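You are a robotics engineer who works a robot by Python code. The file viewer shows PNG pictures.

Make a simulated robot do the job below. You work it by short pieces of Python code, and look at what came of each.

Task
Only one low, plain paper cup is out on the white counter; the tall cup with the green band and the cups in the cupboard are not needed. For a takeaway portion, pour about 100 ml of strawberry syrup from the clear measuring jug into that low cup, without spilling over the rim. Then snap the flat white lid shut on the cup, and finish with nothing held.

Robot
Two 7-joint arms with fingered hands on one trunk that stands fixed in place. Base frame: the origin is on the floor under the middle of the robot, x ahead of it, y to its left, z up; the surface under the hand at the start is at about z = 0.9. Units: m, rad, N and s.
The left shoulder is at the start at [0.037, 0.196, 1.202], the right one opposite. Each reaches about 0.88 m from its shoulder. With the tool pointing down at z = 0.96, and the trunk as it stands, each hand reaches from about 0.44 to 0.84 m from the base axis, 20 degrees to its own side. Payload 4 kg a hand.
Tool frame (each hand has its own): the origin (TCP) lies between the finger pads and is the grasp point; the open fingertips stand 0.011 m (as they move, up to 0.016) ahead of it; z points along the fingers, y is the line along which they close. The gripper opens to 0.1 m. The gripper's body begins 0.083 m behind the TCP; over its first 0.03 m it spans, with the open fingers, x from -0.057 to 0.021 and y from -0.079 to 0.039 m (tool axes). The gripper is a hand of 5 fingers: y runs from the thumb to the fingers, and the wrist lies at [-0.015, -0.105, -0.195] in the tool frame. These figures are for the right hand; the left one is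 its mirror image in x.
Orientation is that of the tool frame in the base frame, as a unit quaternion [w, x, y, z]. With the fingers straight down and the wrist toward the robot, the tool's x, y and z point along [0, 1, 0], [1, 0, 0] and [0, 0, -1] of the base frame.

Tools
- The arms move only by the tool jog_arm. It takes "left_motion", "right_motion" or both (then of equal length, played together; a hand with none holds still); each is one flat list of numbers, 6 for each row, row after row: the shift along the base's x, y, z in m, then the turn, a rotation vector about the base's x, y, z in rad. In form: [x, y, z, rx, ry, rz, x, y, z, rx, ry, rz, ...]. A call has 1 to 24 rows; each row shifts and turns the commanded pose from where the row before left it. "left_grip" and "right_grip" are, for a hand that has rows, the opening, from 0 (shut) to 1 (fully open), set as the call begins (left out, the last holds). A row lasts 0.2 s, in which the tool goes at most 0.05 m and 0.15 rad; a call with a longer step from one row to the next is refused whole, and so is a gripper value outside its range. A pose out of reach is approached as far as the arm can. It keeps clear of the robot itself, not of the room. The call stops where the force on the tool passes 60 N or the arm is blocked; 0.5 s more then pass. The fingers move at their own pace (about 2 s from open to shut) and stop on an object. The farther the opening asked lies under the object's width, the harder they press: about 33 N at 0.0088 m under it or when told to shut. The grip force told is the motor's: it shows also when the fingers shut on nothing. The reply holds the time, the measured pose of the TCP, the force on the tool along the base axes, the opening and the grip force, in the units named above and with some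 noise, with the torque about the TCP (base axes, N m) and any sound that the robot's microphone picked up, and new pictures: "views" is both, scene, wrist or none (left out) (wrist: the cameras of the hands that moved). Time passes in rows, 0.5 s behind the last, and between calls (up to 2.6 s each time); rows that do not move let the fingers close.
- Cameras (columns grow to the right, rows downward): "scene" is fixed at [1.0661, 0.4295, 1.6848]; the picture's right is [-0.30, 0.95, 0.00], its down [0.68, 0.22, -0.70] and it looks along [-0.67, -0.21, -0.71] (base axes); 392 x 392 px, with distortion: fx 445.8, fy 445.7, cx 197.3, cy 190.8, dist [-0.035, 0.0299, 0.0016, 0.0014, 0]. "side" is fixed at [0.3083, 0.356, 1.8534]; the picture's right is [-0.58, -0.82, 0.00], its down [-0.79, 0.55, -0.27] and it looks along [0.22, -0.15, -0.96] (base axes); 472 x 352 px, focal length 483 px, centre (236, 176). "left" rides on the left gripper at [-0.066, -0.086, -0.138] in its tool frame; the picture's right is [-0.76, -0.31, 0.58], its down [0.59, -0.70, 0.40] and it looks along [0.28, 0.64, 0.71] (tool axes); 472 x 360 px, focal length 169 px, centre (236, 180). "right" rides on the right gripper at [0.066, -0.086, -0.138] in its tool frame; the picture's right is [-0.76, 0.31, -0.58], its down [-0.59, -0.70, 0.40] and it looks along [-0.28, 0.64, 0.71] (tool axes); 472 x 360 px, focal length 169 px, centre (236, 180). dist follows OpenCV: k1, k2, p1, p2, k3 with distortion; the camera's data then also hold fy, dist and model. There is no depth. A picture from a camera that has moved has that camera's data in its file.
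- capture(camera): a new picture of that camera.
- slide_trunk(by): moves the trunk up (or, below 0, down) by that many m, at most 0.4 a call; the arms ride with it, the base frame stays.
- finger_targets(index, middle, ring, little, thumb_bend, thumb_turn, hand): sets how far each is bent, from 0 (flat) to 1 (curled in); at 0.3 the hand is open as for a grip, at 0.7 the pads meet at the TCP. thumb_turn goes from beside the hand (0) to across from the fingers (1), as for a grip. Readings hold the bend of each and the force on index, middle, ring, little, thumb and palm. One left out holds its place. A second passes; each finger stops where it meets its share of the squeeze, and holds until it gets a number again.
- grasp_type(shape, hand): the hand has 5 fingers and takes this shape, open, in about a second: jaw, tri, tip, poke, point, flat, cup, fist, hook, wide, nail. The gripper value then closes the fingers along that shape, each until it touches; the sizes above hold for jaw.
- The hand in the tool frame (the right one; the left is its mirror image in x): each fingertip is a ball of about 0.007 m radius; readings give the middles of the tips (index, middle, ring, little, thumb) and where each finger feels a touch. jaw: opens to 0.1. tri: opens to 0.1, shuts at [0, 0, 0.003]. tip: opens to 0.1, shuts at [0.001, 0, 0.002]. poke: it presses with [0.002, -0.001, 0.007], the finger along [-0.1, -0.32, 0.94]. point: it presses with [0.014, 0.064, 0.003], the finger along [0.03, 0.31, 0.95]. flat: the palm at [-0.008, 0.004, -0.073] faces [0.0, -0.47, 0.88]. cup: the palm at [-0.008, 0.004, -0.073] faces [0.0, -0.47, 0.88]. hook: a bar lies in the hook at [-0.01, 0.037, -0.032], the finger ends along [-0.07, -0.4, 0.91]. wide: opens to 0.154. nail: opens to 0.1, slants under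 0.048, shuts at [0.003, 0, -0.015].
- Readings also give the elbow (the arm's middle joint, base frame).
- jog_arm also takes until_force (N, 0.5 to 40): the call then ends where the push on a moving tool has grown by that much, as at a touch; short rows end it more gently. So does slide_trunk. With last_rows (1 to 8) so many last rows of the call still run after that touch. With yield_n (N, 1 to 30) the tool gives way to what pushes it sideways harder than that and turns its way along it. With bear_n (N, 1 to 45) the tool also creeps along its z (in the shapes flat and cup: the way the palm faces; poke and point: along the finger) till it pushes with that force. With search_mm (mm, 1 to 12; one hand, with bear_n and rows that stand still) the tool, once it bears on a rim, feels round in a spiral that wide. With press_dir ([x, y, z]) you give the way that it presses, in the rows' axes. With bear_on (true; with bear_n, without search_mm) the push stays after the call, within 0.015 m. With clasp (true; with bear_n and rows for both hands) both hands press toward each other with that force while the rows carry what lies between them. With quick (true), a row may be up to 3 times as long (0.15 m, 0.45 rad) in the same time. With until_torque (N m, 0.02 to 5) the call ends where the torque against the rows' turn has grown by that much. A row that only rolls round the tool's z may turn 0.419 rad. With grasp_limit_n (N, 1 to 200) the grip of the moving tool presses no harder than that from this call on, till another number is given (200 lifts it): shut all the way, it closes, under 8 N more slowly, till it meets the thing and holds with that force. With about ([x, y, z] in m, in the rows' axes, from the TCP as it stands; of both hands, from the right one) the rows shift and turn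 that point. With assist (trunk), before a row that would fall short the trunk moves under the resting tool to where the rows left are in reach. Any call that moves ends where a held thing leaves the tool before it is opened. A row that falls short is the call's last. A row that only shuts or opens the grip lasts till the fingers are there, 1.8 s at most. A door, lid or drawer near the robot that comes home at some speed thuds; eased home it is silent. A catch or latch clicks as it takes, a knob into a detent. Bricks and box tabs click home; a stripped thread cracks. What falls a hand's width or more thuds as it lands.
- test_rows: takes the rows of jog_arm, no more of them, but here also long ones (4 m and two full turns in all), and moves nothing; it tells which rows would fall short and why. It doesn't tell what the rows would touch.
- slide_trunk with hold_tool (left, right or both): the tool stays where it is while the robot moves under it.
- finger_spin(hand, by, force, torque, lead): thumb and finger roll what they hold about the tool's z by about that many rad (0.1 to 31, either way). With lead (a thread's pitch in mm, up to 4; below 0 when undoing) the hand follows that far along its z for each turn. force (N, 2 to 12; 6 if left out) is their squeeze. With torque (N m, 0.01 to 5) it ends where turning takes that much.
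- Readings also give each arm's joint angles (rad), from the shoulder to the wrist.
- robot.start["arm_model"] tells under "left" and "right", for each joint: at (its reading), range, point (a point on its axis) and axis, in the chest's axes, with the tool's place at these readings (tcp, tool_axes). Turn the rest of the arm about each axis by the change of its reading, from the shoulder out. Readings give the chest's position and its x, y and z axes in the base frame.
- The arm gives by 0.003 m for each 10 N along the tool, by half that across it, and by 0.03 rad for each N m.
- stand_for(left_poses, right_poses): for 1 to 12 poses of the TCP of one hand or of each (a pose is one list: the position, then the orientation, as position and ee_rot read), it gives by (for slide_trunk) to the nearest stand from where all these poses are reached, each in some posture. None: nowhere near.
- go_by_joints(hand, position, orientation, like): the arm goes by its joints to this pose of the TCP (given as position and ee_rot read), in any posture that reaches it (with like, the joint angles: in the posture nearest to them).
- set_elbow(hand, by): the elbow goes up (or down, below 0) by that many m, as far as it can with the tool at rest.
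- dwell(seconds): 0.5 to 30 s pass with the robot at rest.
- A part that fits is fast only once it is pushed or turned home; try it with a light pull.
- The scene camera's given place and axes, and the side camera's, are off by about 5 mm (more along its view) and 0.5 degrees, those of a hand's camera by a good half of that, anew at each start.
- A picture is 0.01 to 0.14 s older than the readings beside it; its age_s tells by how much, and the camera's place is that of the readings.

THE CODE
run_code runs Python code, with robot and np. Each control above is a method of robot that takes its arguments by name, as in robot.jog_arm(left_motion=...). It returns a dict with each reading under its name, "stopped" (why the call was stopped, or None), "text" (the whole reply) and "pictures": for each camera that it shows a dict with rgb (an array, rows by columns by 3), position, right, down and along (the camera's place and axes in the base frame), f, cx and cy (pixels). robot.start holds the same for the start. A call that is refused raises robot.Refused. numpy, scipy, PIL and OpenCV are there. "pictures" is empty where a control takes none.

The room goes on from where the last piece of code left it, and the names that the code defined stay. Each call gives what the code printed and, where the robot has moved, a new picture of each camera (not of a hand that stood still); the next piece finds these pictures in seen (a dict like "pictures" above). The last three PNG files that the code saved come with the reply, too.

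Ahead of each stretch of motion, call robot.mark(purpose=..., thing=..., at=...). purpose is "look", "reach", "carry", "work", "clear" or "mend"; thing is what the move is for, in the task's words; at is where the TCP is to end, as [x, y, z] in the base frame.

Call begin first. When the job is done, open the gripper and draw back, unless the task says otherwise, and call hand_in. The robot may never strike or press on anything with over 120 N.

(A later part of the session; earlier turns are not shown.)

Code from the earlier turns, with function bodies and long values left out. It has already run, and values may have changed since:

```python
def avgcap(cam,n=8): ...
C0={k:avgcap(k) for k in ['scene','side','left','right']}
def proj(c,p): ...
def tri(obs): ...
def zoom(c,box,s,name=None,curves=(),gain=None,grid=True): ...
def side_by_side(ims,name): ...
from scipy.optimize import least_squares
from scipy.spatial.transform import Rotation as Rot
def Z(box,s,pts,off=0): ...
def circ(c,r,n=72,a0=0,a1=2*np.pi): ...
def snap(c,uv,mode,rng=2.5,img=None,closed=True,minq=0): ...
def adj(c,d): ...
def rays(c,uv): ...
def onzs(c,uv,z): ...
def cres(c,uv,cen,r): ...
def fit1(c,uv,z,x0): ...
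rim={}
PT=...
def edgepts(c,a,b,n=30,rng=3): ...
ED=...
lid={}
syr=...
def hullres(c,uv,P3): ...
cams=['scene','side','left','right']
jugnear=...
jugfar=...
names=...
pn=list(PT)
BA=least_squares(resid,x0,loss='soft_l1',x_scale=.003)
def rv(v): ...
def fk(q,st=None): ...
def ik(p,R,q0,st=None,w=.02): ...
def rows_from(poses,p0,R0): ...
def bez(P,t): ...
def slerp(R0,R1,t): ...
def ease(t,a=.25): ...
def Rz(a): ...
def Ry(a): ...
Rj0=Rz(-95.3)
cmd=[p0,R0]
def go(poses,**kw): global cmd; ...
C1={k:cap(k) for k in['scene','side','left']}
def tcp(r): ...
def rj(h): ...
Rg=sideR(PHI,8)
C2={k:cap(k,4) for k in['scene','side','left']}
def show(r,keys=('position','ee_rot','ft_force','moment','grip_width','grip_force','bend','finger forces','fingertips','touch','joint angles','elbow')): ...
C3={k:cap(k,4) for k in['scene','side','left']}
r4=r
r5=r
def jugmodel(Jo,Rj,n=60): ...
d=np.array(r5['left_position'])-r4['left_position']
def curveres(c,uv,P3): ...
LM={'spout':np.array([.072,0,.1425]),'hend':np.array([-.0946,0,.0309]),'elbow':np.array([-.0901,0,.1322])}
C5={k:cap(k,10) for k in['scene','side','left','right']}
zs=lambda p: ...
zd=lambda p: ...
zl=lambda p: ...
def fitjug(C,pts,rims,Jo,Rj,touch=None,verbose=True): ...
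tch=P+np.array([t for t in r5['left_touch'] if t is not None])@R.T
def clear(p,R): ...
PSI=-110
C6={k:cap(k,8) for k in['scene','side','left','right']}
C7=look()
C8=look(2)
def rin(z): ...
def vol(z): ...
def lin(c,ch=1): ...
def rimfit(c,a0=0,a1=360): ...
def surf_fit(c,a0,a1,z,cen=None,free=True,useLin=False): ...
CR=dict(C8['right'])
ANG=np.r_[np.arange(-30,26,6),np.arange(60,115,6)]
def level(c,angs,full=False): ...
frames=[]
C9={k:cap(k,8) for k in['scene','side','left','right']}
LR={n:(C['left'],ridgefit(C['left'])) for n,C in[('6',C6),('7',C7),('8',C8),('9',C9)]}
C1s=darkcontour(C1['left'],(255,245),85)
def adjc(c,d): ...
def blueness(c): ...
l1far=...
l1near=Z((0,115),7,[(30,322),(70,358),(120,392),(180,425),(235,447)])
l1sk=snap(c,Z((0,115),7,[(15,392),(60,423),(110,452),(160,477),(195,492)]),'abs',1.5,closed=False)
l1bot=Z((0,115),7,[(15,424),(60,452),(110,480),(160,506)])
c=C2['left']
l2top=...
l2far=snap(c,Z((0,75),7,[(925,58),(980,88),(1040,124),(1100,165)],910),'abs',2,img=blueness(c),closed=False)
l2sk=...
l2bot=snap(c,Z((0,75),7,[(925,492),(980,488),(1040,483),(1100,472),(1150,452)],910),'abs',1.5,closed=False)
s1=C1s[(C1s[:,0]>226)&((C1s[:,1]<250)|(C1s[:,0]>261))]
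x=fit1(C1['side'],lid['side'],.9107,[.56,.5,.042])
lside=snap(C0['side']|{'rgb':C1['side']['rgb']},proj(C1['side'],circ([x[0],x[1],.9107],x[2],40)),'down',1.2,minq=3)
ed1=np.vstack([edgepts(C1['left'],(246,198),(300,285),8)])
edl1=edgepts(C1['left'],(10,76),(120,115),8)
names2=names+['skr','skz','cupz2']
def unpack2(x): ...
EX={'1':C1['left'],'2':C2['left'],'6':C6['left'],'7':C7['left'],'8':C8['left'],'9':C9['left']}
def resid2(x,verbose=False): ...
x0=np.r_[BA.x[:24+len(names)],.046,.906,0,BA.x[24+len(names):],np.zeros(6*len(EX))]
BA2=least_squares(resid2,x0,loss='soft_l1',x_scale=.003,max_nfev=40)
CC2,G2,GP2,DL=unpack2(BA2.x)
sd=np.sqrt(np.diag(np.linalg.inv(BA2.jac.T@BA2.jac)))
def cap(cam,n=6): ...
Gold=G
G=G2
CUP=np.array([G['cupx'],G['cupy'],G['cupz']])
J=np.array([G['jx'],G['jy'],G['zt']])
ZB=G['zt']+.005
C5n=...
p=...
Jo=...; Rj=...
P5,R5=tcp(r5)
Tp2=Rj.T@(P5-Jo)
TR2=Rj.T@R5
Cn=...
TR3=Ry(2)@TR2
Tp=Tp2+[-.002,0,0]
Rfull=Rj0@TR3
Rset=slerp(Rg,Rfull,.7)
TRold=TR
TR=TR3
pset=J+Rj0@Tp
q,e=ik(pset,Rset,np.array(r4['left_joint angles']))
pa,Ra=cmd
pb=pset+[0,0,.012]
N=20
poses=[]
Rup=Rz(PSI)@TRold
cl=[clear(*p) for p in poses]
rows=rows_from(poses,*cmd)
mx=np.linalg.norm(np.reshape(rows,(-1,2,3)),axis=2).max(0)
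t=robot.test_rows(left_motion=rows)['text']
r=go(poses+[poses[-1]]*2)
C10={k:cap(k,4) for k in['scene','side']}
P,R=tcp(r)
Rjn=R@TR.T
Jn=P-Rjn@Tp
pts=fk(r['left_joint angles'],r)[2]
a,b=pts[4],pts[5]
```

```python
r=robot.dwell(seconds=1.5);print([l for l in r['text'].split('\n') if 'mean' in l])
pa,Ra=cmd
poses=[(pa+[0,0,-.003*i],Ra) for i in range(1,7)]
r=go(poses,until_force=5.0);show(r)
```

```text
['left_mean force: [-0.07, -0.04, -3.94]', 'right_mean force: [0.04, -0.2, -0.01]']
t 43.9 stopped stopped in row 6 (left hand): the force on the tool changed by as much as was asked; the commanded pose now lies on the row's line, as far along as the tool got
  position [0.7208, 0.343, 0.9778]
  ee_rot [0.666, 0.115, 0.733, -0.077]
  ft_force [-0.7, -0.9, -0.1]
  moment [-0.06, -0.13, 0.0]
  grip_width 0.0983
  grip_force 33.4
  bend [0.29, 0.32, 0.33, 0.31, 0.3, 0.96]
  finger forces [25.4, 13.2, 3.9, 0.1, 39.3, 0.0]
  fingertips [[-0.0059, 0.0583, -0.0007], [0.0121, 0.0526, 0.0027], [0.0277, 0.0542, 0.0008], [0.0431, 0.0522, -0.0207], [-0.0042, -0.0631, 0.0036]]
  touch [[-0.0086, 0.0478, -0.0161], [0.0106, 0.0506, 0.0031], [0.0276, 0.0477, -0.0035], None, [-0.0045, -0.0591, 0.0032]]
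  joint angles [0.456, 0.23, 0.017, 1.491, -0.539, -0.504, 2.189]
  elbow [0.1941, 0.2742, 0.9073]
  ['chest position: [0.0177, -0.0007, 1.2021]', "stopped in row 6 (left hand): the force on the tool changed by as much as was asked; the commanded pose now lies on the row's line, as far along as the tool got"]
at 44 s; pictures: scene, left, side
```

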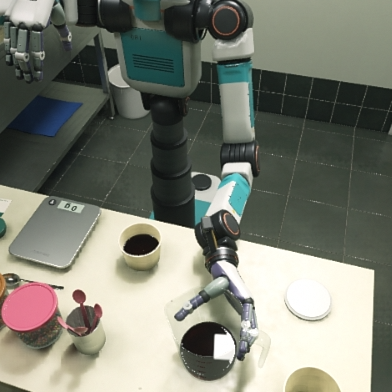

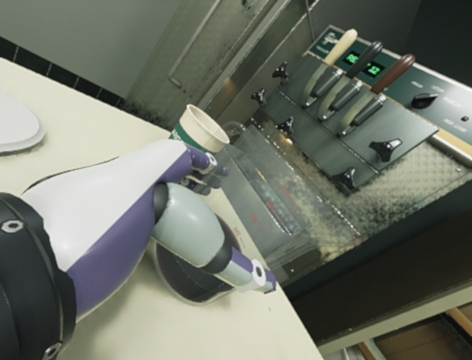

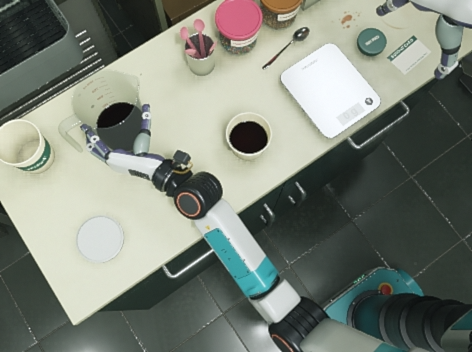

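```python
cmd=[np.array([pset[0],pset[1],r['left_position'][2]-.0007]),Rset.copy()]
apz=Rset[:,2].copy();apz[2]=0;apz/=np.linalg.norm(apz)
pout=cmd[0]-apz*.08-Rset[:,1]*.003+[0,0,.012]
robot.mark(purpose='clear',thing='clear measuring jug',at=[float(v) for v in pout])
pa,Ra=cmd
r=go([(pa-Ra[:,1]*s,Ra) for s in(0,0,0,.0005,.0015,.002,.002)],left_grip=.83);show(r)
C11={k:cap(k,6) for k in['scene','side','left']}
cur=[circ([G['jx'],G['jy'],G['sz0']],G['sr0']),circ([G['jx'],G['jy'],G['sz1']],G['sr1']),circ([G['jx'],G['jy'],G['jz']],G['jr'])]
side_by_side([zoom(C11['scene'],(150,250,290,392),5,curves=cur),zoom(C11['side'],(45,50,175,170),6,curves=cur)],'a.png')
side_by_side([zoom(adjc(C2['left'],DL),(130,140,330,320),4,curves=cur),zoom(C11['left'],(130,140,330,320),4,curves=cur)],'b.png')
```

```text
t 48.2 stopped None
  position [0.72, 0.3406, 0.9785]
  ee_rot [0.662, 0.115, 0.737, -0.077]
  ft_force [-0.5, 0.1, 0.2]
  moment [0.0, 0.03, 0.0]
  grip_width 0.1279
  grip_force 0.0
  bend [0.22, 0.22, 0.21, 0.12, 0.0, 1.0]
  finger forces [0.0, 0.1, 0.1, 0.1, 0.1, 0.0]
  fingertips [[-0.0066, 0.0691, -0.0086], [0.0106, 0.0713, -0.0046], [0.0288, 0.0714, -0.0076], [0.0446, 0.0659, -0.0303], [-0.0005, -0.0719, -0.0047]]
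  touch None
  joint angles [0.457, 0.237, 0.009, 1.497, -0.524, -0.522, 2.176]
  elbow [0.1937, 0.2746, 0.9081]
  ['chest position: [0.0177, -0.0006, 1.2021]']
at 48 s; pictures: scene, left, side, a.png, b.png
```

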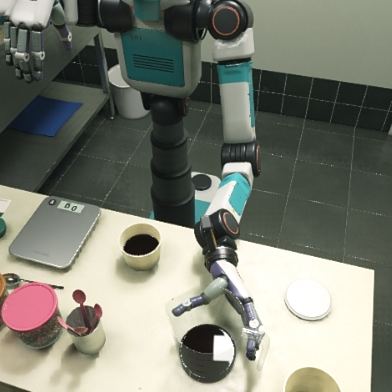

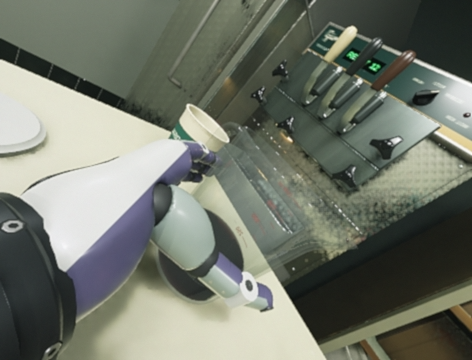

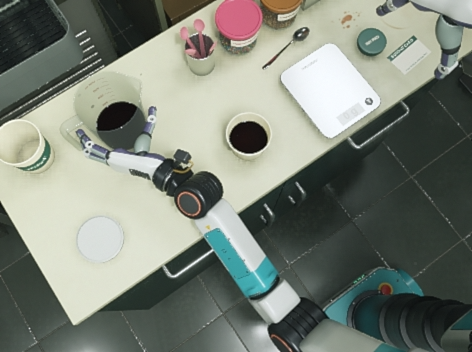

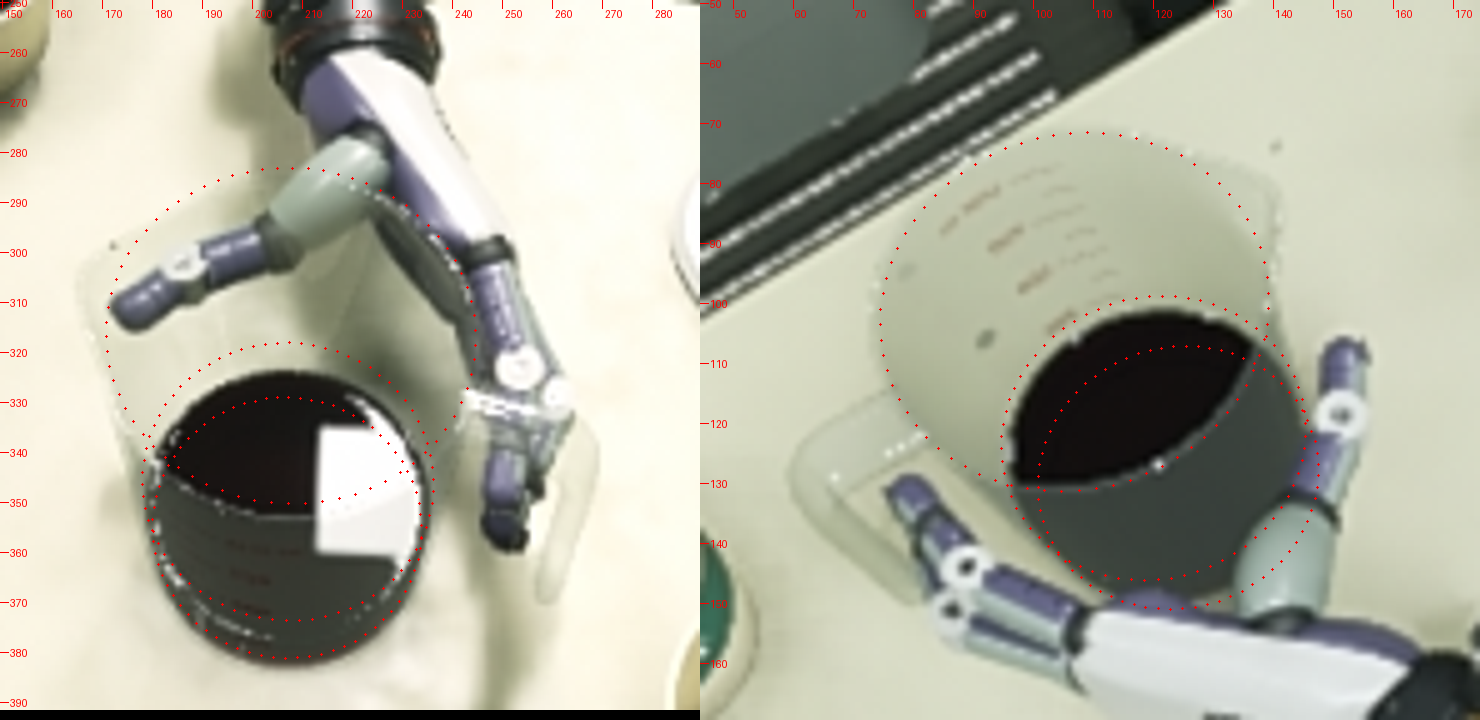

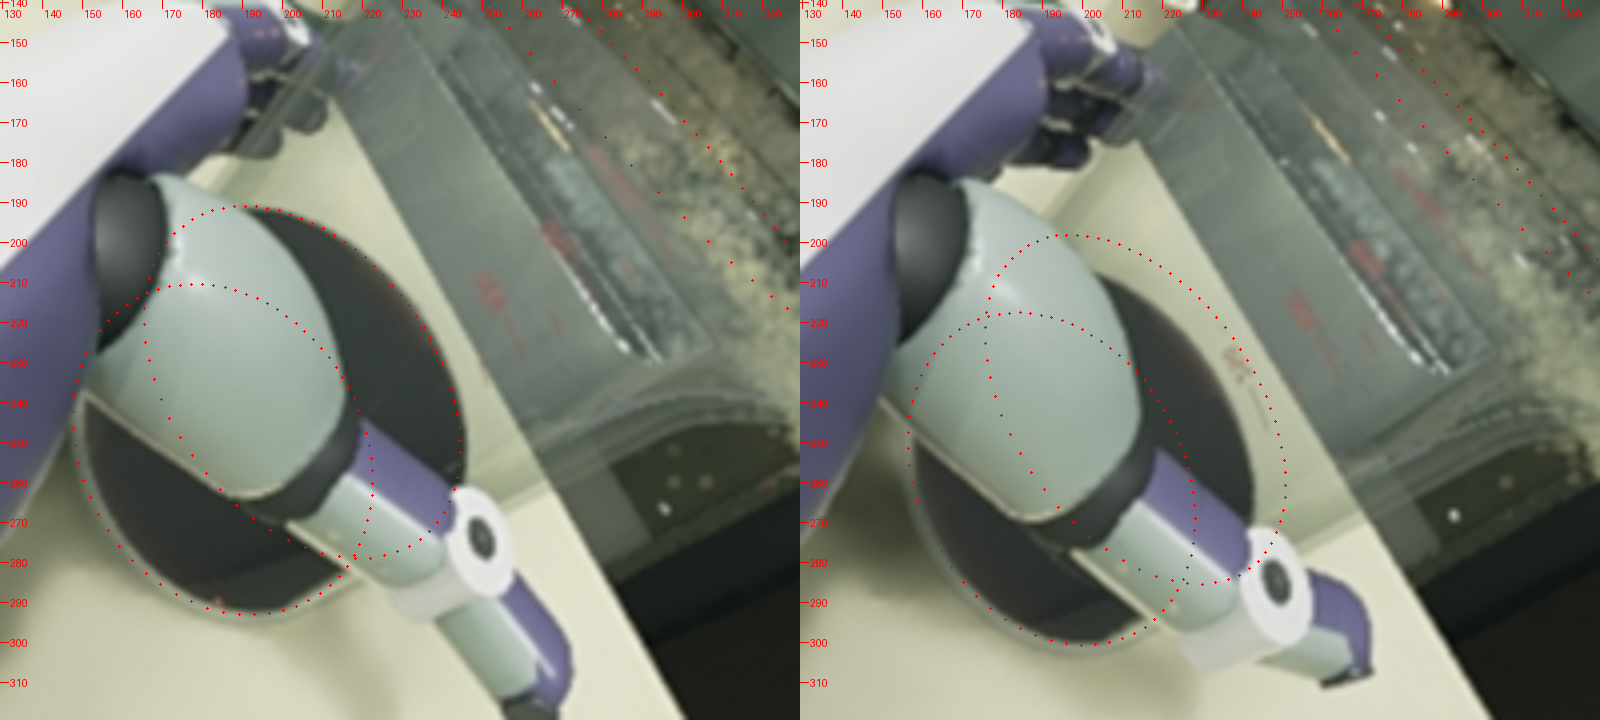

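```python
def rjin(z): return G['sr0']+(G['sr1']-G['sr0'])*(z-G['sz0'])/(G['sz1']-G['sz0'])
def juglevel(C,cen,z):
    def sn(c,z,a0,a1,r_,n=16,mode='up'): return snap(c,proj(c,circ([cen[0],cen[1],z],r_,n,np.radians(a0),np.radians(a1))),mode,2.5,minq=15)
    for it in range(2):
        obs=[(C['scene'],sn(C['scene'],z,140,270,rjin(z)),1),(C['side'],sn(C['side'],z,-70,60,rjin(z)),1),(C['left'],sn(C['left'],z,-45,35,rjin(z)),1),
             (C['scene'],sn(C['scene'],G['sz0'],-40,70,G['sr0']),0),(C['left'],sn(C['left'],G['sz0'],195,260,G['sr0'],10),0)]
        def res(x): return np.concatenate([curveres(c,uv,circ([x[0],x[1],x[2] if t else G['sz0']],rjin(x[2]) if t else G['sr0'],150)) for c,uv,t in obs if len(uv)])
        s=least_squares(res,[cen[0],cen[1],z],loss='soft_l1',f_scale=.3);cen=s.x[:2];z=s.x[2]
    print(s.x.round(4),[len(o[1]) for o in obs],s.fun.std().round(2));return z
C2n={'scene':CC2['scene']|{'rgb':C2['scene']['rgb']},'side':CC2['side']|{'rgb':C2['side']['rgb']},'left':adjc(C2['left'],DL)}
za=juglevel(C2n,J[:2]+[.002,0],.9425);zb=juglevel(C11,J[:2]+[.003,0],.930)
print('drop mm',(za-zb)*1000,'ml',np.pi*rjin((za+zb)/2)**2*(za-zb)*1e6)
c=cap('scene',8);cen=rimfit(c)
for k,c,a0,a1 in[('scene',c,120,310),('side',cap('side',8),-150,70)]:
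    cen=rimfit(c)
    for ul in(False,True):
        z,r_,n,e=surf_fit(c,a0,a1,G['zt']+.028,cen,True,ul);print(k,(cen-CUP[:2]).round(4),ul,round(z-G['zt'],4),round(r_,4),n,round(e,2),'ml',round(vol(z)))
zoom(C11['left'],(215,200,285,280),12,'a.png')
```

```text
[0.7285 0.3372 0.9427] [15, 16, 16, 16, 10] 0.25
[0.7283 0.3376 0.928 ] [16, 16, 16, 16, 10] 0.52
drop mm 14.701449977318148 ml 116.40708619963405
scene [ 0.0001 -0.0001] False 0.0313 0.0374 24 0.41 ml 115
scene [ 0.0001 -0.0001] True 0.0309 0.0385 24 0.4 ml 113
side [ 0.0002 -0.0002] False 0.0287 0.0387 24 0.23 ml 103
side [ 0.0002 -0.0002] True 0.0287 0.0394 24 0.24 ml 103
at 48 s; pictures: a.png
```

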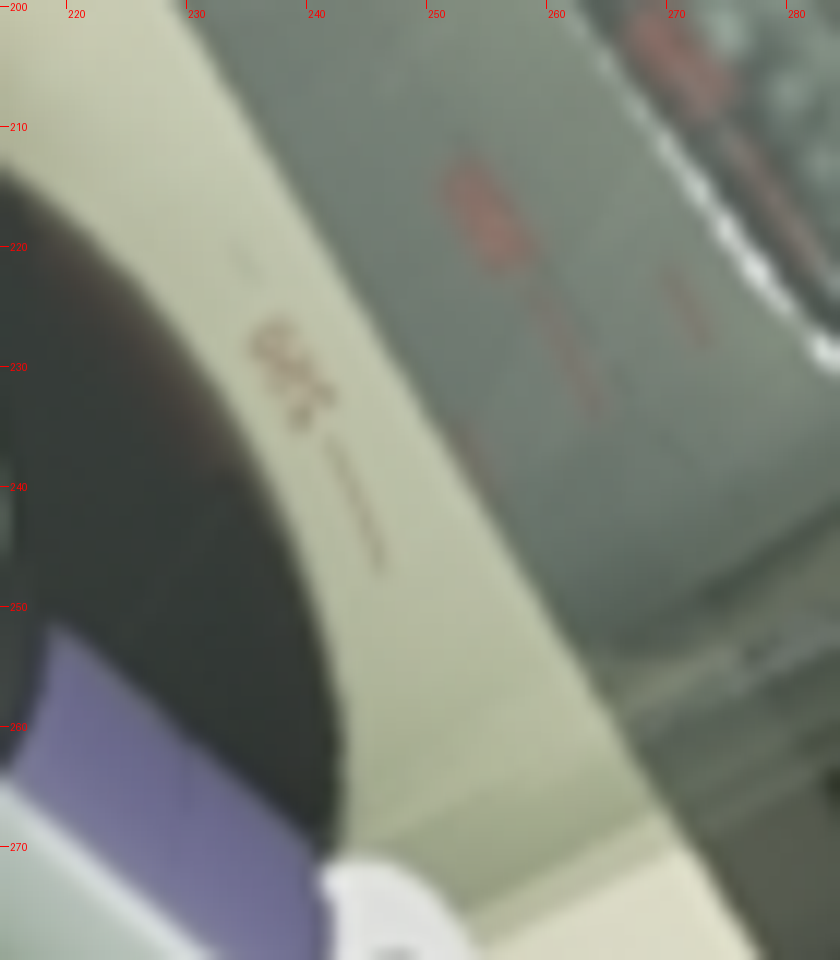

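```python
r=robot.dwell(seconds=1.5);print([l for l in r['text'].split('\n') if 'mean' in l])
C11['left']=cap('left',12)
def onwall(c,uv,cen,rf,far=True):
    out=[]
    for d in rays(c,np.atleast_2d(uv)):
        z=.95
        for it in range(6):
            o=c['position'][:2]-cen;a=d[:2]@d[:2];b=2*o@d[:2];cc=o@o-rf(z)**2
            t=(-b+(1 if far else -1)*np.sqrt(b*b-4*a*cc))/(2*a);p=c['position']+t*d;z=p[2]
        out.append([z,np.degrees(np.arctan2(*(p[:2]-cen)[::-1]))])
    return np.array(out)
cen=np.array([.7283,.3376]);ro=lambda z:rjin(z)+.002
zz=lambda p:Z((215,200),12,p)
for n,p in {'250':[(335,455),(362,515),(383,568)],'375':[(462,425),(490,485)],'500':[(535,290),(570,350),(602,412)],'625':[(675,275),(708,342)],'750':[(735,150),(790,228)]}.items():
    print(n,onwall(C11['left'],zz(p),cen,ro).round(4).tolist())
def edgez(c,cen,z,rf,a0,a1,rng=3,img=None):
    pts=snap(c,proj(c,circ([cen[0],cen[1],z],rf(z),14,np.radians(a0),np.radians(a1))),'up',rng,minq=10,img=img)
    return onwall(c,pts,cen,rf).round(4)
for ul in(0,1):
    print('after',edgez(C11['left'],cen,.928,rjin,-45,35,img=lin(C11['left']) if ul else None)[:,0])
    print('before',edgez(C2n['left'],np.array([.7285,.3372]),.9427,rjin,-45,35,img=lin(C2n['left']) if ul else None)[:,0])
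# close view into the cup
c9=adjc(C9['left'],DL+BA2.x[-6:])
pts=snap(c9,np.array([(319,350.3),(323,350.2),(340,351.5),(345,352.5),(350,354),(355,355.7)]),'abs',2.5,closed=False)
print('cup',pts.round(1).tolist(),(onwall(c9,pts,CUP[:2],rin)-[G['zt'],0]).round(4).tolist())
zoom(c9,(290,295,400,360),12,'a.png',curves=[circ(CUP,G['cupr'],150),circ(np.r_[CUP[:2],G['zt']+.029],rin(G['zt']+.029),150),circ(np.r_[CUP[:2],G['zt']+.055],rin(G['zt']+.055)+.0008,150),circ(np.r_[CUP[:2],G['zt']+.04],rin(G['zt']+.04)+.0008,150)])
ims=[]
for k,box,s,g in[('scene',(118,228,162,274),13,(60,240)),('side',(226,118,270,164),13,(150,225)),('left',(355,96,405,137),13,(120,230))]:
    ims.append(zoom(CC2[k],box,s,gain=g,curves=[circ(np.r_[CUP[:2],ZB],.0358,40),circ(np.r_[CUP[:2],G['zt']],.0365,40,0,2*np.pi)]))
side_by_side(ims,'b.png')
```

```text
['left_mean force: [0.08, -0.1, -0.19]', 'right_mean force: [-0.18, 0.23, 0.05]']
250 [[0.9358, -9.1961], [0.936, -17.2787], [0.9363, -24.3469]]
375 [[0.9516, -15.5668], [0.9519, -23.5388]]
500 [[0.9665, -7.9091], [0.9668, -15.9522], [0.9671, -24.1095]]
625 [[0.9811, -16.1108], [0.9809, -24.5268]]
750 [[0.9936, -8.9537], [0.9941, -19.3937]]
after [0.9288 0.9287 0.9282 0.928  0.9279 0.9279 0.928  0.928  0.928  0.9279
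 0.9279 0.9279 0.9278 0.928 ]
before [0.9432 0.9432 0.9429 0.9427 0.9427 0.9427 0.9426 0.9429 0.943  0.9429
 0.9427 0.9429 0.9426 0.9426]
after [0.9293 0.9293 0.9286 0.9285 0.9285 0.9285 0.9285 0.9283 0.9283 0.9282
 0.9283 0.9283 0.9282 0.9283]
before [0.9435 0.9435 0.9433 0.9433 0.9433 0.9433 0.9429 0.9432 0.9433 0.9432
 0.9432 0.9432 0.943  0.943 ]
cup [[319.0, 350.0], [323.0, 350.4], [340.1, 350.8], [345.1, 352.0], [350.2, 353.5], [355.1, 355.3]] [[0.0305, 36.6791], [0.0298, 30.6459], [0.0302, 8.8101], [0.0302, 3.2152], [0.0302, -2.0949], [0.0302, -7.1229]]
at 50 s; pictures: scene, side, a.png, b.png
```

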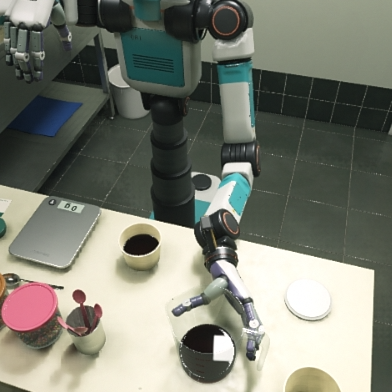

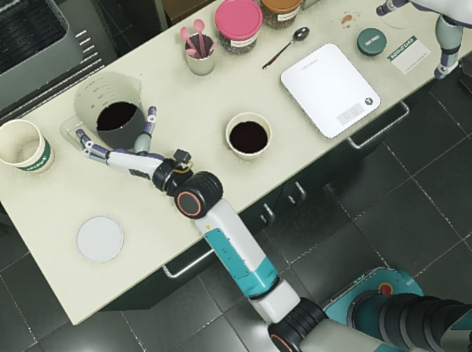

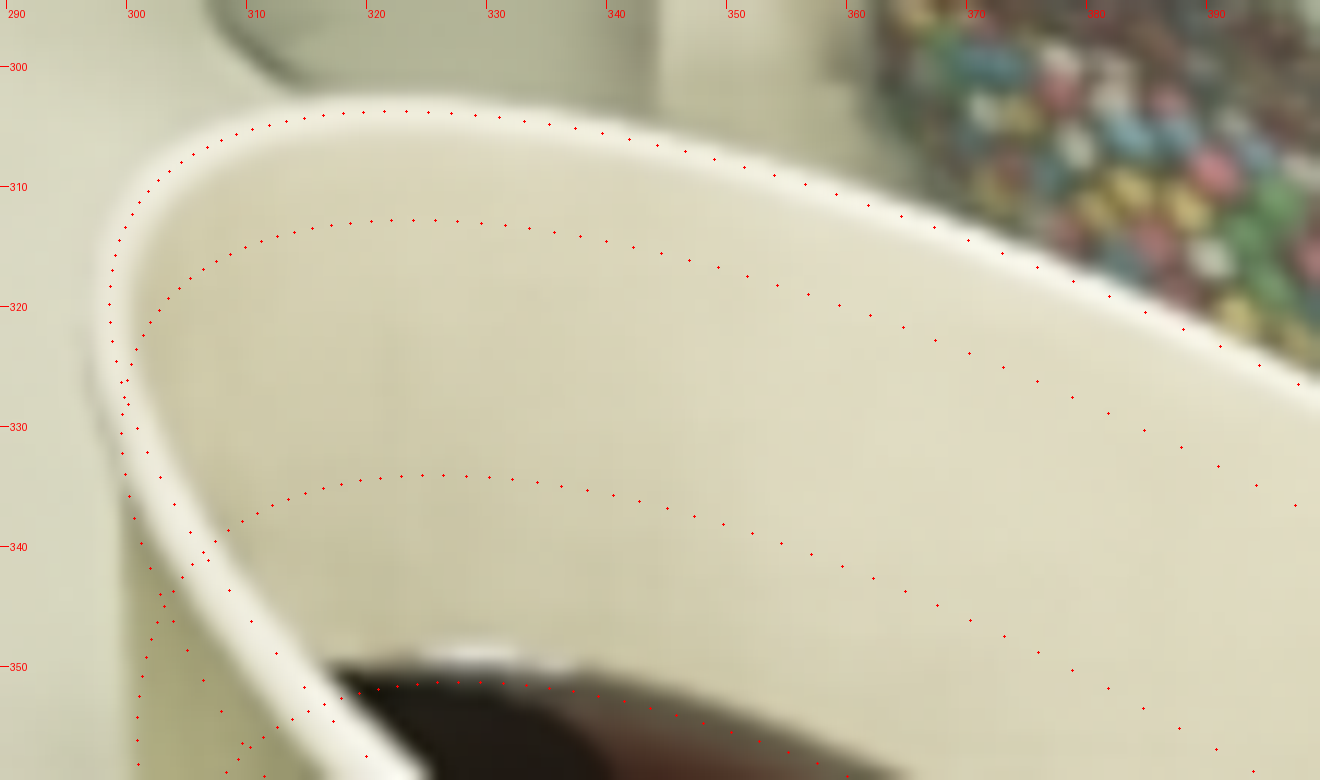

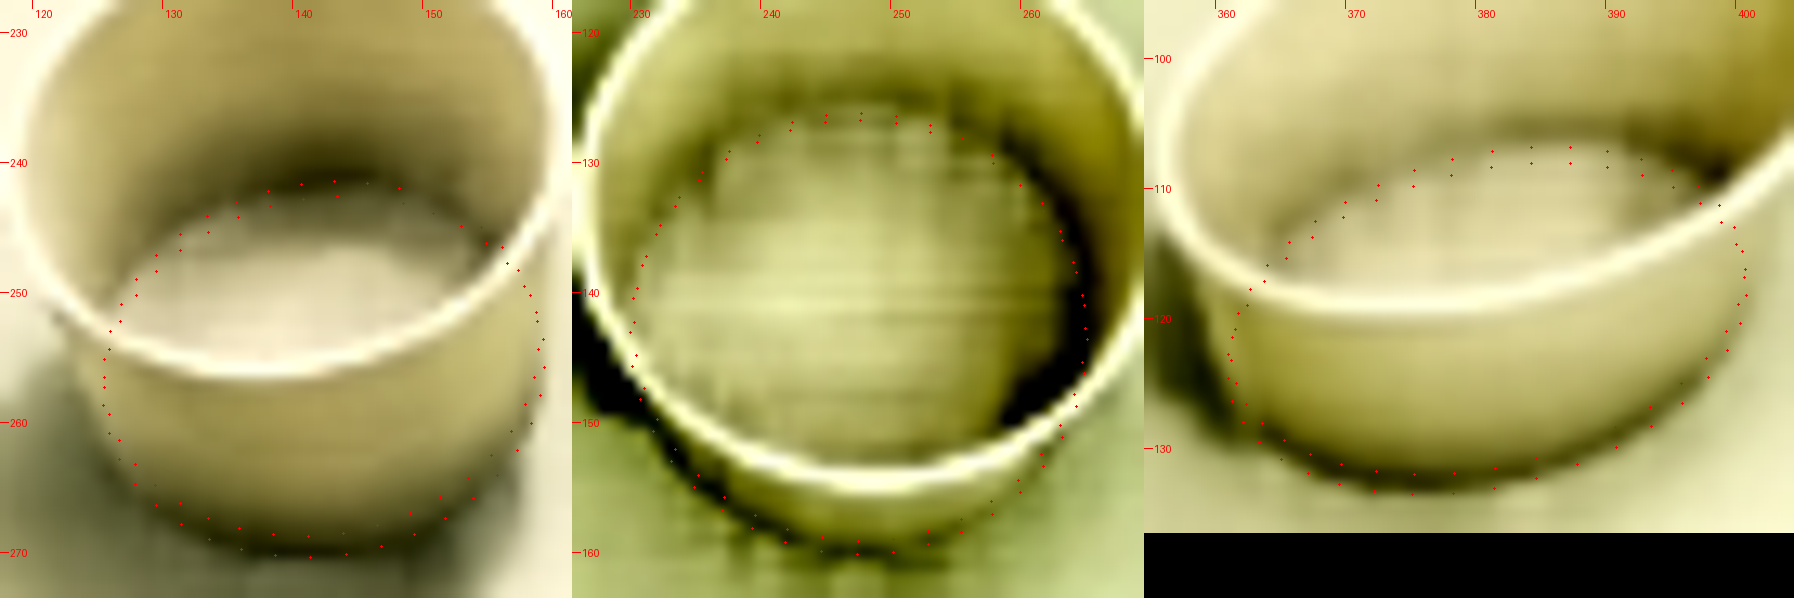

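```python
def redness(c):
    a=np.asarray(c['rgb']).astype(float);return 100+(a[:,:,0]-a[:,:,1])*3
def markz(c,cen,z,a0,a1):
    uv=proj(c,circ([cen[0],cen[1],z],ro(z),8,np.radians(a0),np.radians(a1)))
    p=snap(c,uv,'ridge',2.5,img=redness(c),minq=2);return onwall(c,p,cen,ro)[:,0]
C3n=adjc(C3['left'],DL);C1n=adjc(C1['left'],DL)
for n,c,cen,zl_ in[('C1',C1n,J[:2],.9427),('C2',C2n['left'],np.array([.7285,.3372]),.9427),('C11',C11['left'],np.array([.7283,.3376]),.928)]:
    e=np.median(edgez(c,cen,zl_,rjin,-28,-4)[:,0]);print(n,'level',e)
    for z,a0,a1 in[(.936,-22,-11),(.9518,-24,-17),(.9668,-23,-10),(.981,-25,-18)]:
        if z<zl_:continue
        m=markz(c,cen,z,a0,a1);print('   mark',z,len(m),np.round(np.median(m),4) if len(m) else None,np.round(np.std(m),4) if len(m) else None)
# colour of the layer against the gauge
for c in [CR]+frames+[dict(CR,rgb=C9['right']['rgb'])]:
    a=np.asarray(c['rgb']).astype(float);cen=rimfit(c,-200,0) ;z,r_,n,e=surf_fit(c,-50,125,level(c,ANG),cen,False)
    print(round(level(c,ANG)-Gold['zt'],4),round(z-G['zt'],4),a[179:184,108:121].mean((0,1)).round(1),a[196:199,130:136].mean((0,1)).round())
print(C0['right']['rgb'][179:184,108:121].mean((0,1)))
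```

```text
C1 level 0.9425
   mark 0.9518 8 0.9525 0.0001
   mark 0.9668 8 0.9674 0.0
   mark 0.981 8 0.9813 0.0001
C2 level 0.9427
   mark 0.9518 8 0.9527 0.0001
   mark 0.9668 8 0.9674 0.0001
   mark 0.981 8 0.9817 0.0001
C11 level 0.928
   mark 0.936 8 0.936 0.0002
   mark 0.9518 8 0.9515 0.0001
   mark 0.9668 8 0.9664 0.0001
   mark 0.981 8 0.9806 0.0001
0.0092 0.0067 [175.1  48.9  48.2] [223. 225. 209.]
0.0159 0.0135 [72.  15.4 14.2] [216. 217. 201.]
0.0183 0.0159 [50.8 15.2 14.3] [212. 213. 198.]
0.0183 0.016 [54.2 17.1 15.7] [222. 224. 208.]
0.0183 0.016 [54.6 17.  16.1] [225. 226. 210.]
0.0259 0.0231 [29.6 15.1 13.9] [212. 214. 198.]
0.0273 0.025 [24.2 16.2 15.2] [216. 218. 202.]
0.0289 0.027 [28.9 18.9 16.7] [219. 221. 205.]
[220.58653846 219.53846154 202.32115385]
at 50 s; pictures: none, as the robot has not moved
```

```python
LID=np.array([G['lidx'],G['lidy'],G['zt']])
def downR(yaw,roll=0,pitch=0):
    R=np.array([[0,1,0],[1,0,0],[0,0,-1.]]).T
    return Rz(yaw)@R@rv([0,np.radians(roll),0])@rv([np.radians(pitch),0,0])
for ro_ in(10,-10):
    print(ro_,(downR(0,ro_)@np.array([[-.006,.055,0],[.011,.057,.004]]).T)[2])
Rh=downR(8,-6);ph=LID+[0,0,.055]
pa,Ra=cmd
N=22;poses=[]
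ctrl=[pa,pa-apz*.10-Ra[:,1]*.006,pa-apz*.16+[0,0,.03],ph+[0,-.03,.09],ph]
for i in range(1,N+1):
    s=ease(i/N,.18);k=np.clip((s-.17)/.80,0,1);k=ease(k,.2)
    poses.append((bez(ctrl,s),slerp(Ra,Rh,k)))
HO=[([-.0066,.0691,-.0086],.008),([.0106,.0713,-.0046],.008),([.0288,.0714,-.0076],.008),([.0446,.066,-.03],.008),([.011,.072,-.045],.009),([0,-.072,-.0047],.009),([0,-.060,-.024],.009),([0,-.046,-.046],.010),([0,-.031,-.068],.017),([.045,.03,-.07],.014),([.015,-.105,-.195],.055),([-.066,-.086,-.138],.028)]
Jn=np.array([.7283,.3376]);bar=Jn+.0946*np.array([np.cos(np.radians(86.5)),np.sin(np.radians(86.5))])
for p,R in poses:
    W=[(p+R@np.array(c),r_) for c,r_ in HO]
    print(p.round(3),'jug %.3f bar %.3f table %.3f'%(min(np.linalg.norm(w[:2]-Jn)-.055-r_ for w,r_ in W),min(np.linalg.norm(w[:2]-bar)-.007-r_ for w,r_ in W),min(w[2]-.9-r_ for w,r_ in W)))
rows=rows_from(poses,*cmd);print(np.linalg.norm(np.reshape(rows,(-1,2,3)),axis=2).max(0))
print(robot.test_rows(left_motion=rows_from(poses+[(LID+[0,0,.011],Rh)],*cmd))['text'])
```

```text
10 [-0.00104189 -0.0020291 ]
-10 [ 0.00104189 -0.00584936]
[0.719 0.34  0.977] jug 0.005 bar 0.005 table 0.024
[0.711 0.342 0.977] jug 0.009 bar 0.007 table 0.024
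[0.698 0.345 0.978] jug 0.015 bar 0.013 table 0.025
[0.681 0.349 0.979] jug 0.025 bar 0.026 table 0.026
[0.663 0.355 0.981] jug 0.038 bar 0.042 table 0.029
[0.647 0.361 0.985] jug 0.051 bar 0.057 table 0.034
[0.633 0.367 0.988] jug 0.063 bar 0.070 table 0.045
[0.619 0.375 0.992] jug 0.072 bar 0.079 table 0.058
[0.608 0.383 0.996] jug 0.078 bar 0.084 table 0.070
[0.598 0.392 1.   ] jug 0.084 bar 0.088 table 0.079
[0.589 0.402 1.004] jug 0.089 bar 0.092 table 0.082
[0.582 0.413 1.006] jug 0.093 bar 0.094 table 0.084
[0.576 0.424 1.008] jug 0.097 bar 0.095 table 0.087
[0.571 0.436 1.008] jug 0.101 bar 0.097 table 0.089
[0.567 0.447 1.007] jug 0.104 bar 0.098 table 0.090
[0.564 0.459 1.003] jug 0.108 bar 0.099 table 0.089
[0.562 0.47  0.996] jug 0.111 bar 0.100 table 0.087
[0.561 0.48  0.986] jug 0.116 bar 0.103 table 0.080
[0.561 0.489 0.974] jug 0.121 bar 0.106 table 0.070
[0.561 0.494 0.964] jug 0.125 bar 0.108 table 0.060
[0.56  0.497 0.957] jug 0.127 bar 0.110 table 0.053
[0.56  0.497 0.955] jug 0.128 bar 0.110 table 0.050
[0.01874302 0.14778532]
every row is in reach
left fingertips at the last pose, as now bent (base frame): [[0.629, 0.503, 0.922], [0.629, 0.52, 0.916], [0.626, 0.537, 0.917], [0.619, 0.554, 0.938], [0.489, 0.489, 0.916]]
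at 50 s; pictures: scene, side
```

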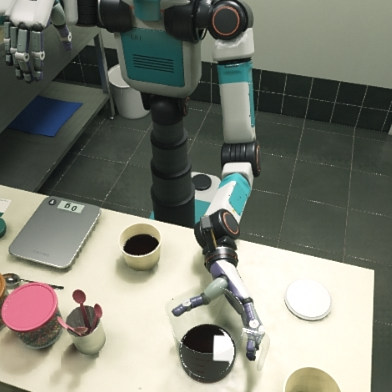

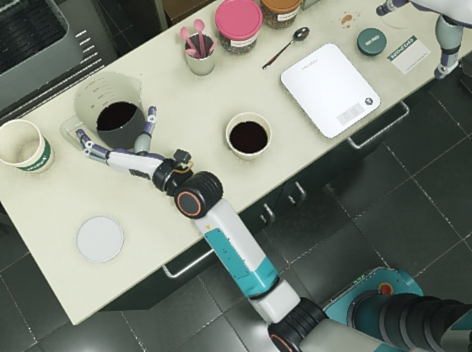

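```python
Rh=downR(5,11);ph=LID+[0,0,.05]
N=24;poses=[]
ctrl=[pa,pa-apz*.10-Ra[:,1]*.006,pa-apz*.16+[0,0,.03],ph+[0,-.03,.085],ph]
for i in range(1,N+1):
    s=ease(i/N,.18);k=np.clip((s-.15)/.83,0,1);k=ease(k,.2)
    poses.append((bez(ctrl,s),slerp(Ra,Rh,k)))
m=[]
for p,R in poses:
    W=[(p+R@np.array(c),r_) for c,r_ in HO]
    m.append([min(np.linalg.norm(w[:2]-Jn)-.055-r_ for w,r_ in W),min(np.linalg.norm(w[:2]-bar)-.007-r_ for w,r_ in W),min(w[2]-.9-r_ for w,r_ in W)])
rows=rows_from(poses,*cmd);mx=np.linalg.norm(np.reshape(rows,(-1,2,3)),axis=2).max(0);print(np.min(m,0),mx)
t=robot.test_rows(left_motion=rows)['text'];assert 'every row' in t and mx[1]<.15
robot.mark(purpose='reach',thing='flat white lid',at=[float(v) for v in LID+[0,0,.011]])
r=go(poses);show(r,('position','ee_rot','ft_force','joint angles','elbow'))
r=robot.grasp_type(shape='tri',hand='left');show(r);r12=r
C12={k:cap(k,8) for k in['scene','side','left']}
def lidmodel(c,R=np.eye(3),n=72): return [c+l@R.T for l in(circ([0,0,G['lidz']-G['zt']],G['lidr'],n),circ([0,0,G['skz']-G['zt']],G['skr'],n),circ([0,0,0],G['skr'],n))]
P,R=tcp(r);tips=P+np.array(r['left_fingertips'])@R.T;print(tips.round(4))
zoom(C12['left'],(140,130,340,340),6,'a.png',curves=lidmodel(LID)+[tips])
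side_by_side([zoom(C12['scene'],(260,220,360,340),7,curves=lidmodel(LID)+[tips]),zoom(C12['side'],(50,180,160,290),7,curves=lidmodel(LID)+[tips])],'b.png')
```

```text
[0.00445616 0.00507996 0.02408566] [0.01739178 0.14861866]
t 54.8 stopped None
  position [0.5593, 0.4986, 0.9509]
  ee_rot [-0.068, 0.671, 0.736, 0.064]
  ft_force [0.1, -0.7, 0.0]
  joint angles [0.744, 1.213, -0.593, 1.609, 0.92, -1.141, 0.325]
  elbow [0.1405, 0.5124, 1.1135]
  ['chest position: [0.0186, 0.0003, 1.2038]']
t 55.7 stopped None
  position [0.5594, 0.4982, 0.9509]
  ee_rot [-0.068, 0.671, 0.736, 0.064]
  ft_force [-0.7, -0.5, -0.3]
  moment [0.04, 0.02, -0.01]
  grip_width 0.1
  grip_force 0.0
  bend [0.3, 0.3, 0.89, 0.9, 0.2, 0.99]
  finger forces [0.1, 0.0, 0.0, 0.1, 0.0, 0.0]
  fingertips [[-0.009, 0.0557, 0.0002], [0.0091, 0.0577, 0.004], [0.0244, -0.0141, -0.0331], [0.0348, -0.0119, -0.0403], [-0.0019, -0.0579, 0.0037]]
  touch None
  joint angles [0.744, 1.213, -0.593, 1.611, 0.92, -1.141, 0.326]
  elbow [0.1405, 0.5124, 1.1135]
  ['chest position: [0.0186, 0.0003, 1.2038]']
[[0.6157 0.4946 0.9492]
 [0.616  0.5131 0.9488]
 [0.5436 0.5146 0.9879]
 [0.545  0.5237 0.9969]
 [0.5019 0.4917 0.9467]]
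at 56 s; pictures: scene, left, side, a.png, b.png
```

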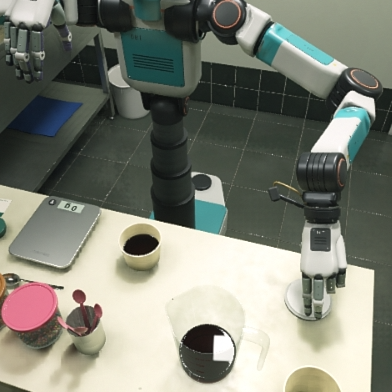

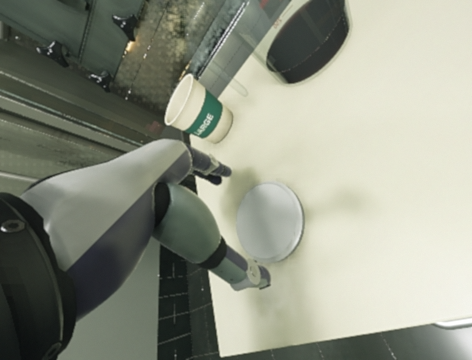

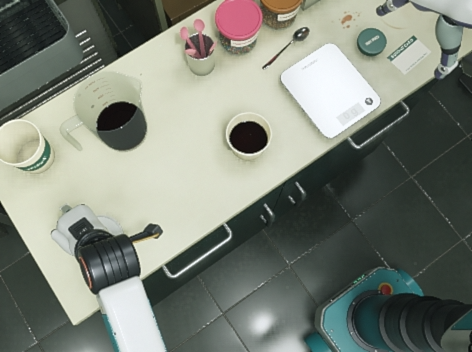

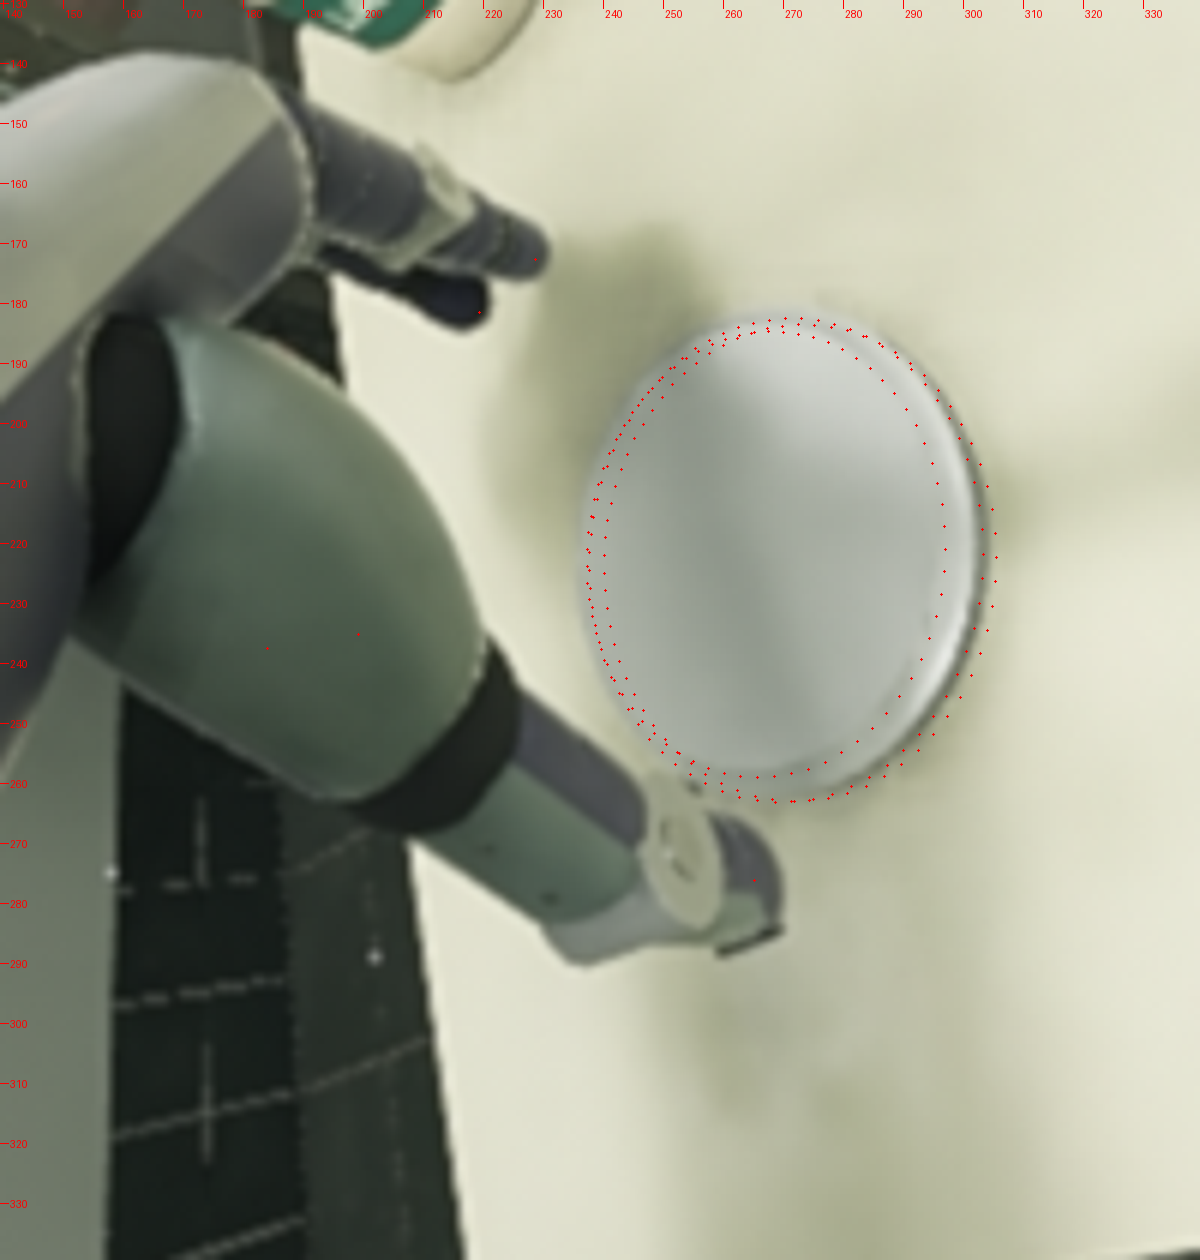

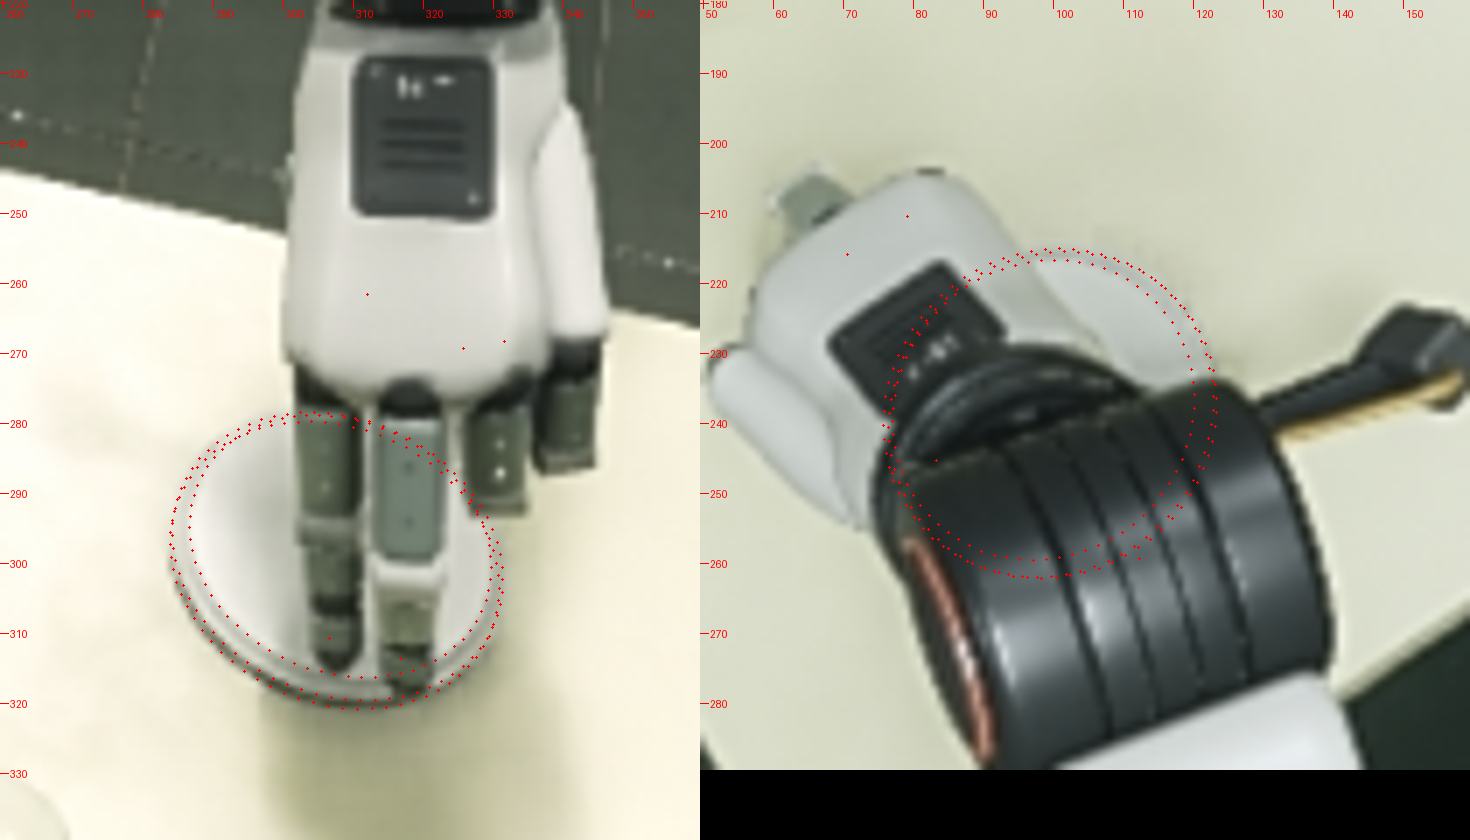

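```python
c=C12['left']
def lidfit(c,cen,a0=180,a1=330):
    for it in range(2):
        far=snap(c,proj(c,circ(cen+[0,0,G['skz']-G['zt']],G['skr'],20,np.radians(-20),np.radians(130))),'abs',2,img=blueness(c),minq=4)
        near=snap(c,proj(c,circ(cen+[0,0,G['skz']-G['zt']],G['skr'],16,np.radians(a0),np.radians(a1))),'down',2,minq=8)
        s=least_squares(lambda x:curveres(c,np.vstack([far,near]),circ([x[0],x[1],cen[2]+G['skz']-G['zt']],G['skr'],200)),cen[:2],loss='soft_l1',f_scale=.3);cen=np.r_[s.x,cen[2]]
    return cen,s.fun.std()
L2,e=lidfit(c,LID);print(L2,L2-LID,e)
Lc=(L2+LID)/2
Rl=downR(5,12,0)
T3=np.array([[-.007,.0555,0],[.0105,.0575,.004],[-.0005,-.058,.003]])
for pt in(-.7,.7):print(pt,(T3@downR(5,12,pt).T)[:,2].round(4))
pt=min((-.7,.7),key=lambda a:np.ptp((T3@downR(5,12,a).T)[:,2]));Rl=downR(5,12,pt)
cen_tool=np.array([.0007,-.0005,.002])
err=np.array(r12['left_position'])-cmd[0];print('tracking',err)
pl=Lc+[0,0,.007]-Rl@cen_tool-np.r_[err[:2],0];print(pl)
pa,Ra=cmd;pm=pl+[0,0,.007]
poses=[(bez([pa,np.r_[pm[:2],pa[2]-.01],pm+[0,0,.01],pm],ease(i/5,.3)),slerp(Ra,Rl,min(1,i/3))) for i in range(1,6)]
r=go(poses);show(r,('position','ft_force','finger forces'))
if r['stopped'] is None and abs(r['left_ft_force'][2])<2:
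    r=go([(pm-[0,0,.002*i],Rl) for i in range(1,7)],until_force=2.5);show(r)
C13={k:cap(k,6) for k in['scene','left']}
P,R=tcp(r);tips=P+np.array(r['left_fingertips'])@R.T;print(tips.round(4),np.linalg.norm((tips-Lc)[:,:2],axis=1).round(4))
side_by_side([zoom(C13['left'],(170,140,320,320),6,curves=lidmodel(Lc)+[tips]),zoom(C13['scene'],(270,260,345,340),10,curves=lidmodel(Lc)+[tips])],'a.png')
```

```text
[0.56207601 0.49862226 0.89972032] [0.00157851 0.00126395 0.        ] 0.6647550090241873
-0.7 [-0.0008 -0.001  -0.0037]
0.7 [-0.0021 -0.0024 -0.0023]
tracking [-0.0010975   0.0008417   0.00117968]
[0.56300246 0.49609925 0.90852496]
t 57.1 stopped None
  position [0.5612, 0.4973, 0.917]
  ft_force [0.0, 0.3, 0.5]
  finger forces [0.1, 0.0, 0.1, 0.0, 0.1, 0.0]
  ['chest position: [0.0186, 0.0003, 1.2038]']
t 58.8 stopped stopped in row 6 (left hand): the force on the tool changed by as much as was asked; the commanded pose now lies on the row's line, as far along as the tool got
  position [0.5626, 0.4963, 0.9108]
  ee_rot [-0.08, 0.67, 0.735, 0.065]
  ft_force [-0.4, 0.8, 0.8]
  moment [0.05, 0.04, -0.04]
  grip_width 0.0997
  grip_force 0.0
  bend [0.3, 0.3, 0.94, 0.96, 0.29, 0.98]
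  finger forces [0.1, 0.0, 0.0, 0.0, 0.9, 0.0]
  fingertips [[-0.009, 0.0557, 0.0002], [0.008, 0.0574, 0.0041], [0.0238, -0.0174, -0.0409], [0.0334, -0.0153, -0.0494], [-0.0001, -0.0581, 0.0034]]
  touch [None, None, None, None, [-0.0038, -0.0636, 0.0099]]
  joint angles [0.698, 1.171, -0.62, 1.571, 0.853, -1.086, 0.339]
  elbow [0.145, 0.5061, 1.098]
  ['chest position: [0.0184, 0.0001, 1.2038]', "stopped in row 6 (left hand): the force on the tool changed by as much as was asked; the commanded pose now lies on the row's line, as far along as the tool got"]
[[0.6188 0.4928 0.9081]
 [0.6189 0.5103 0.9078]
 [0.5444 0.5096 0.9559]
 [0.5459 0.5174 0.9662]
 [0.5047 0.4915 0.9081]] [0.0578 0.0589 0.0205 0.0248 0.057 ]
at 59 s; pictures: scene, left, side, a.png
```

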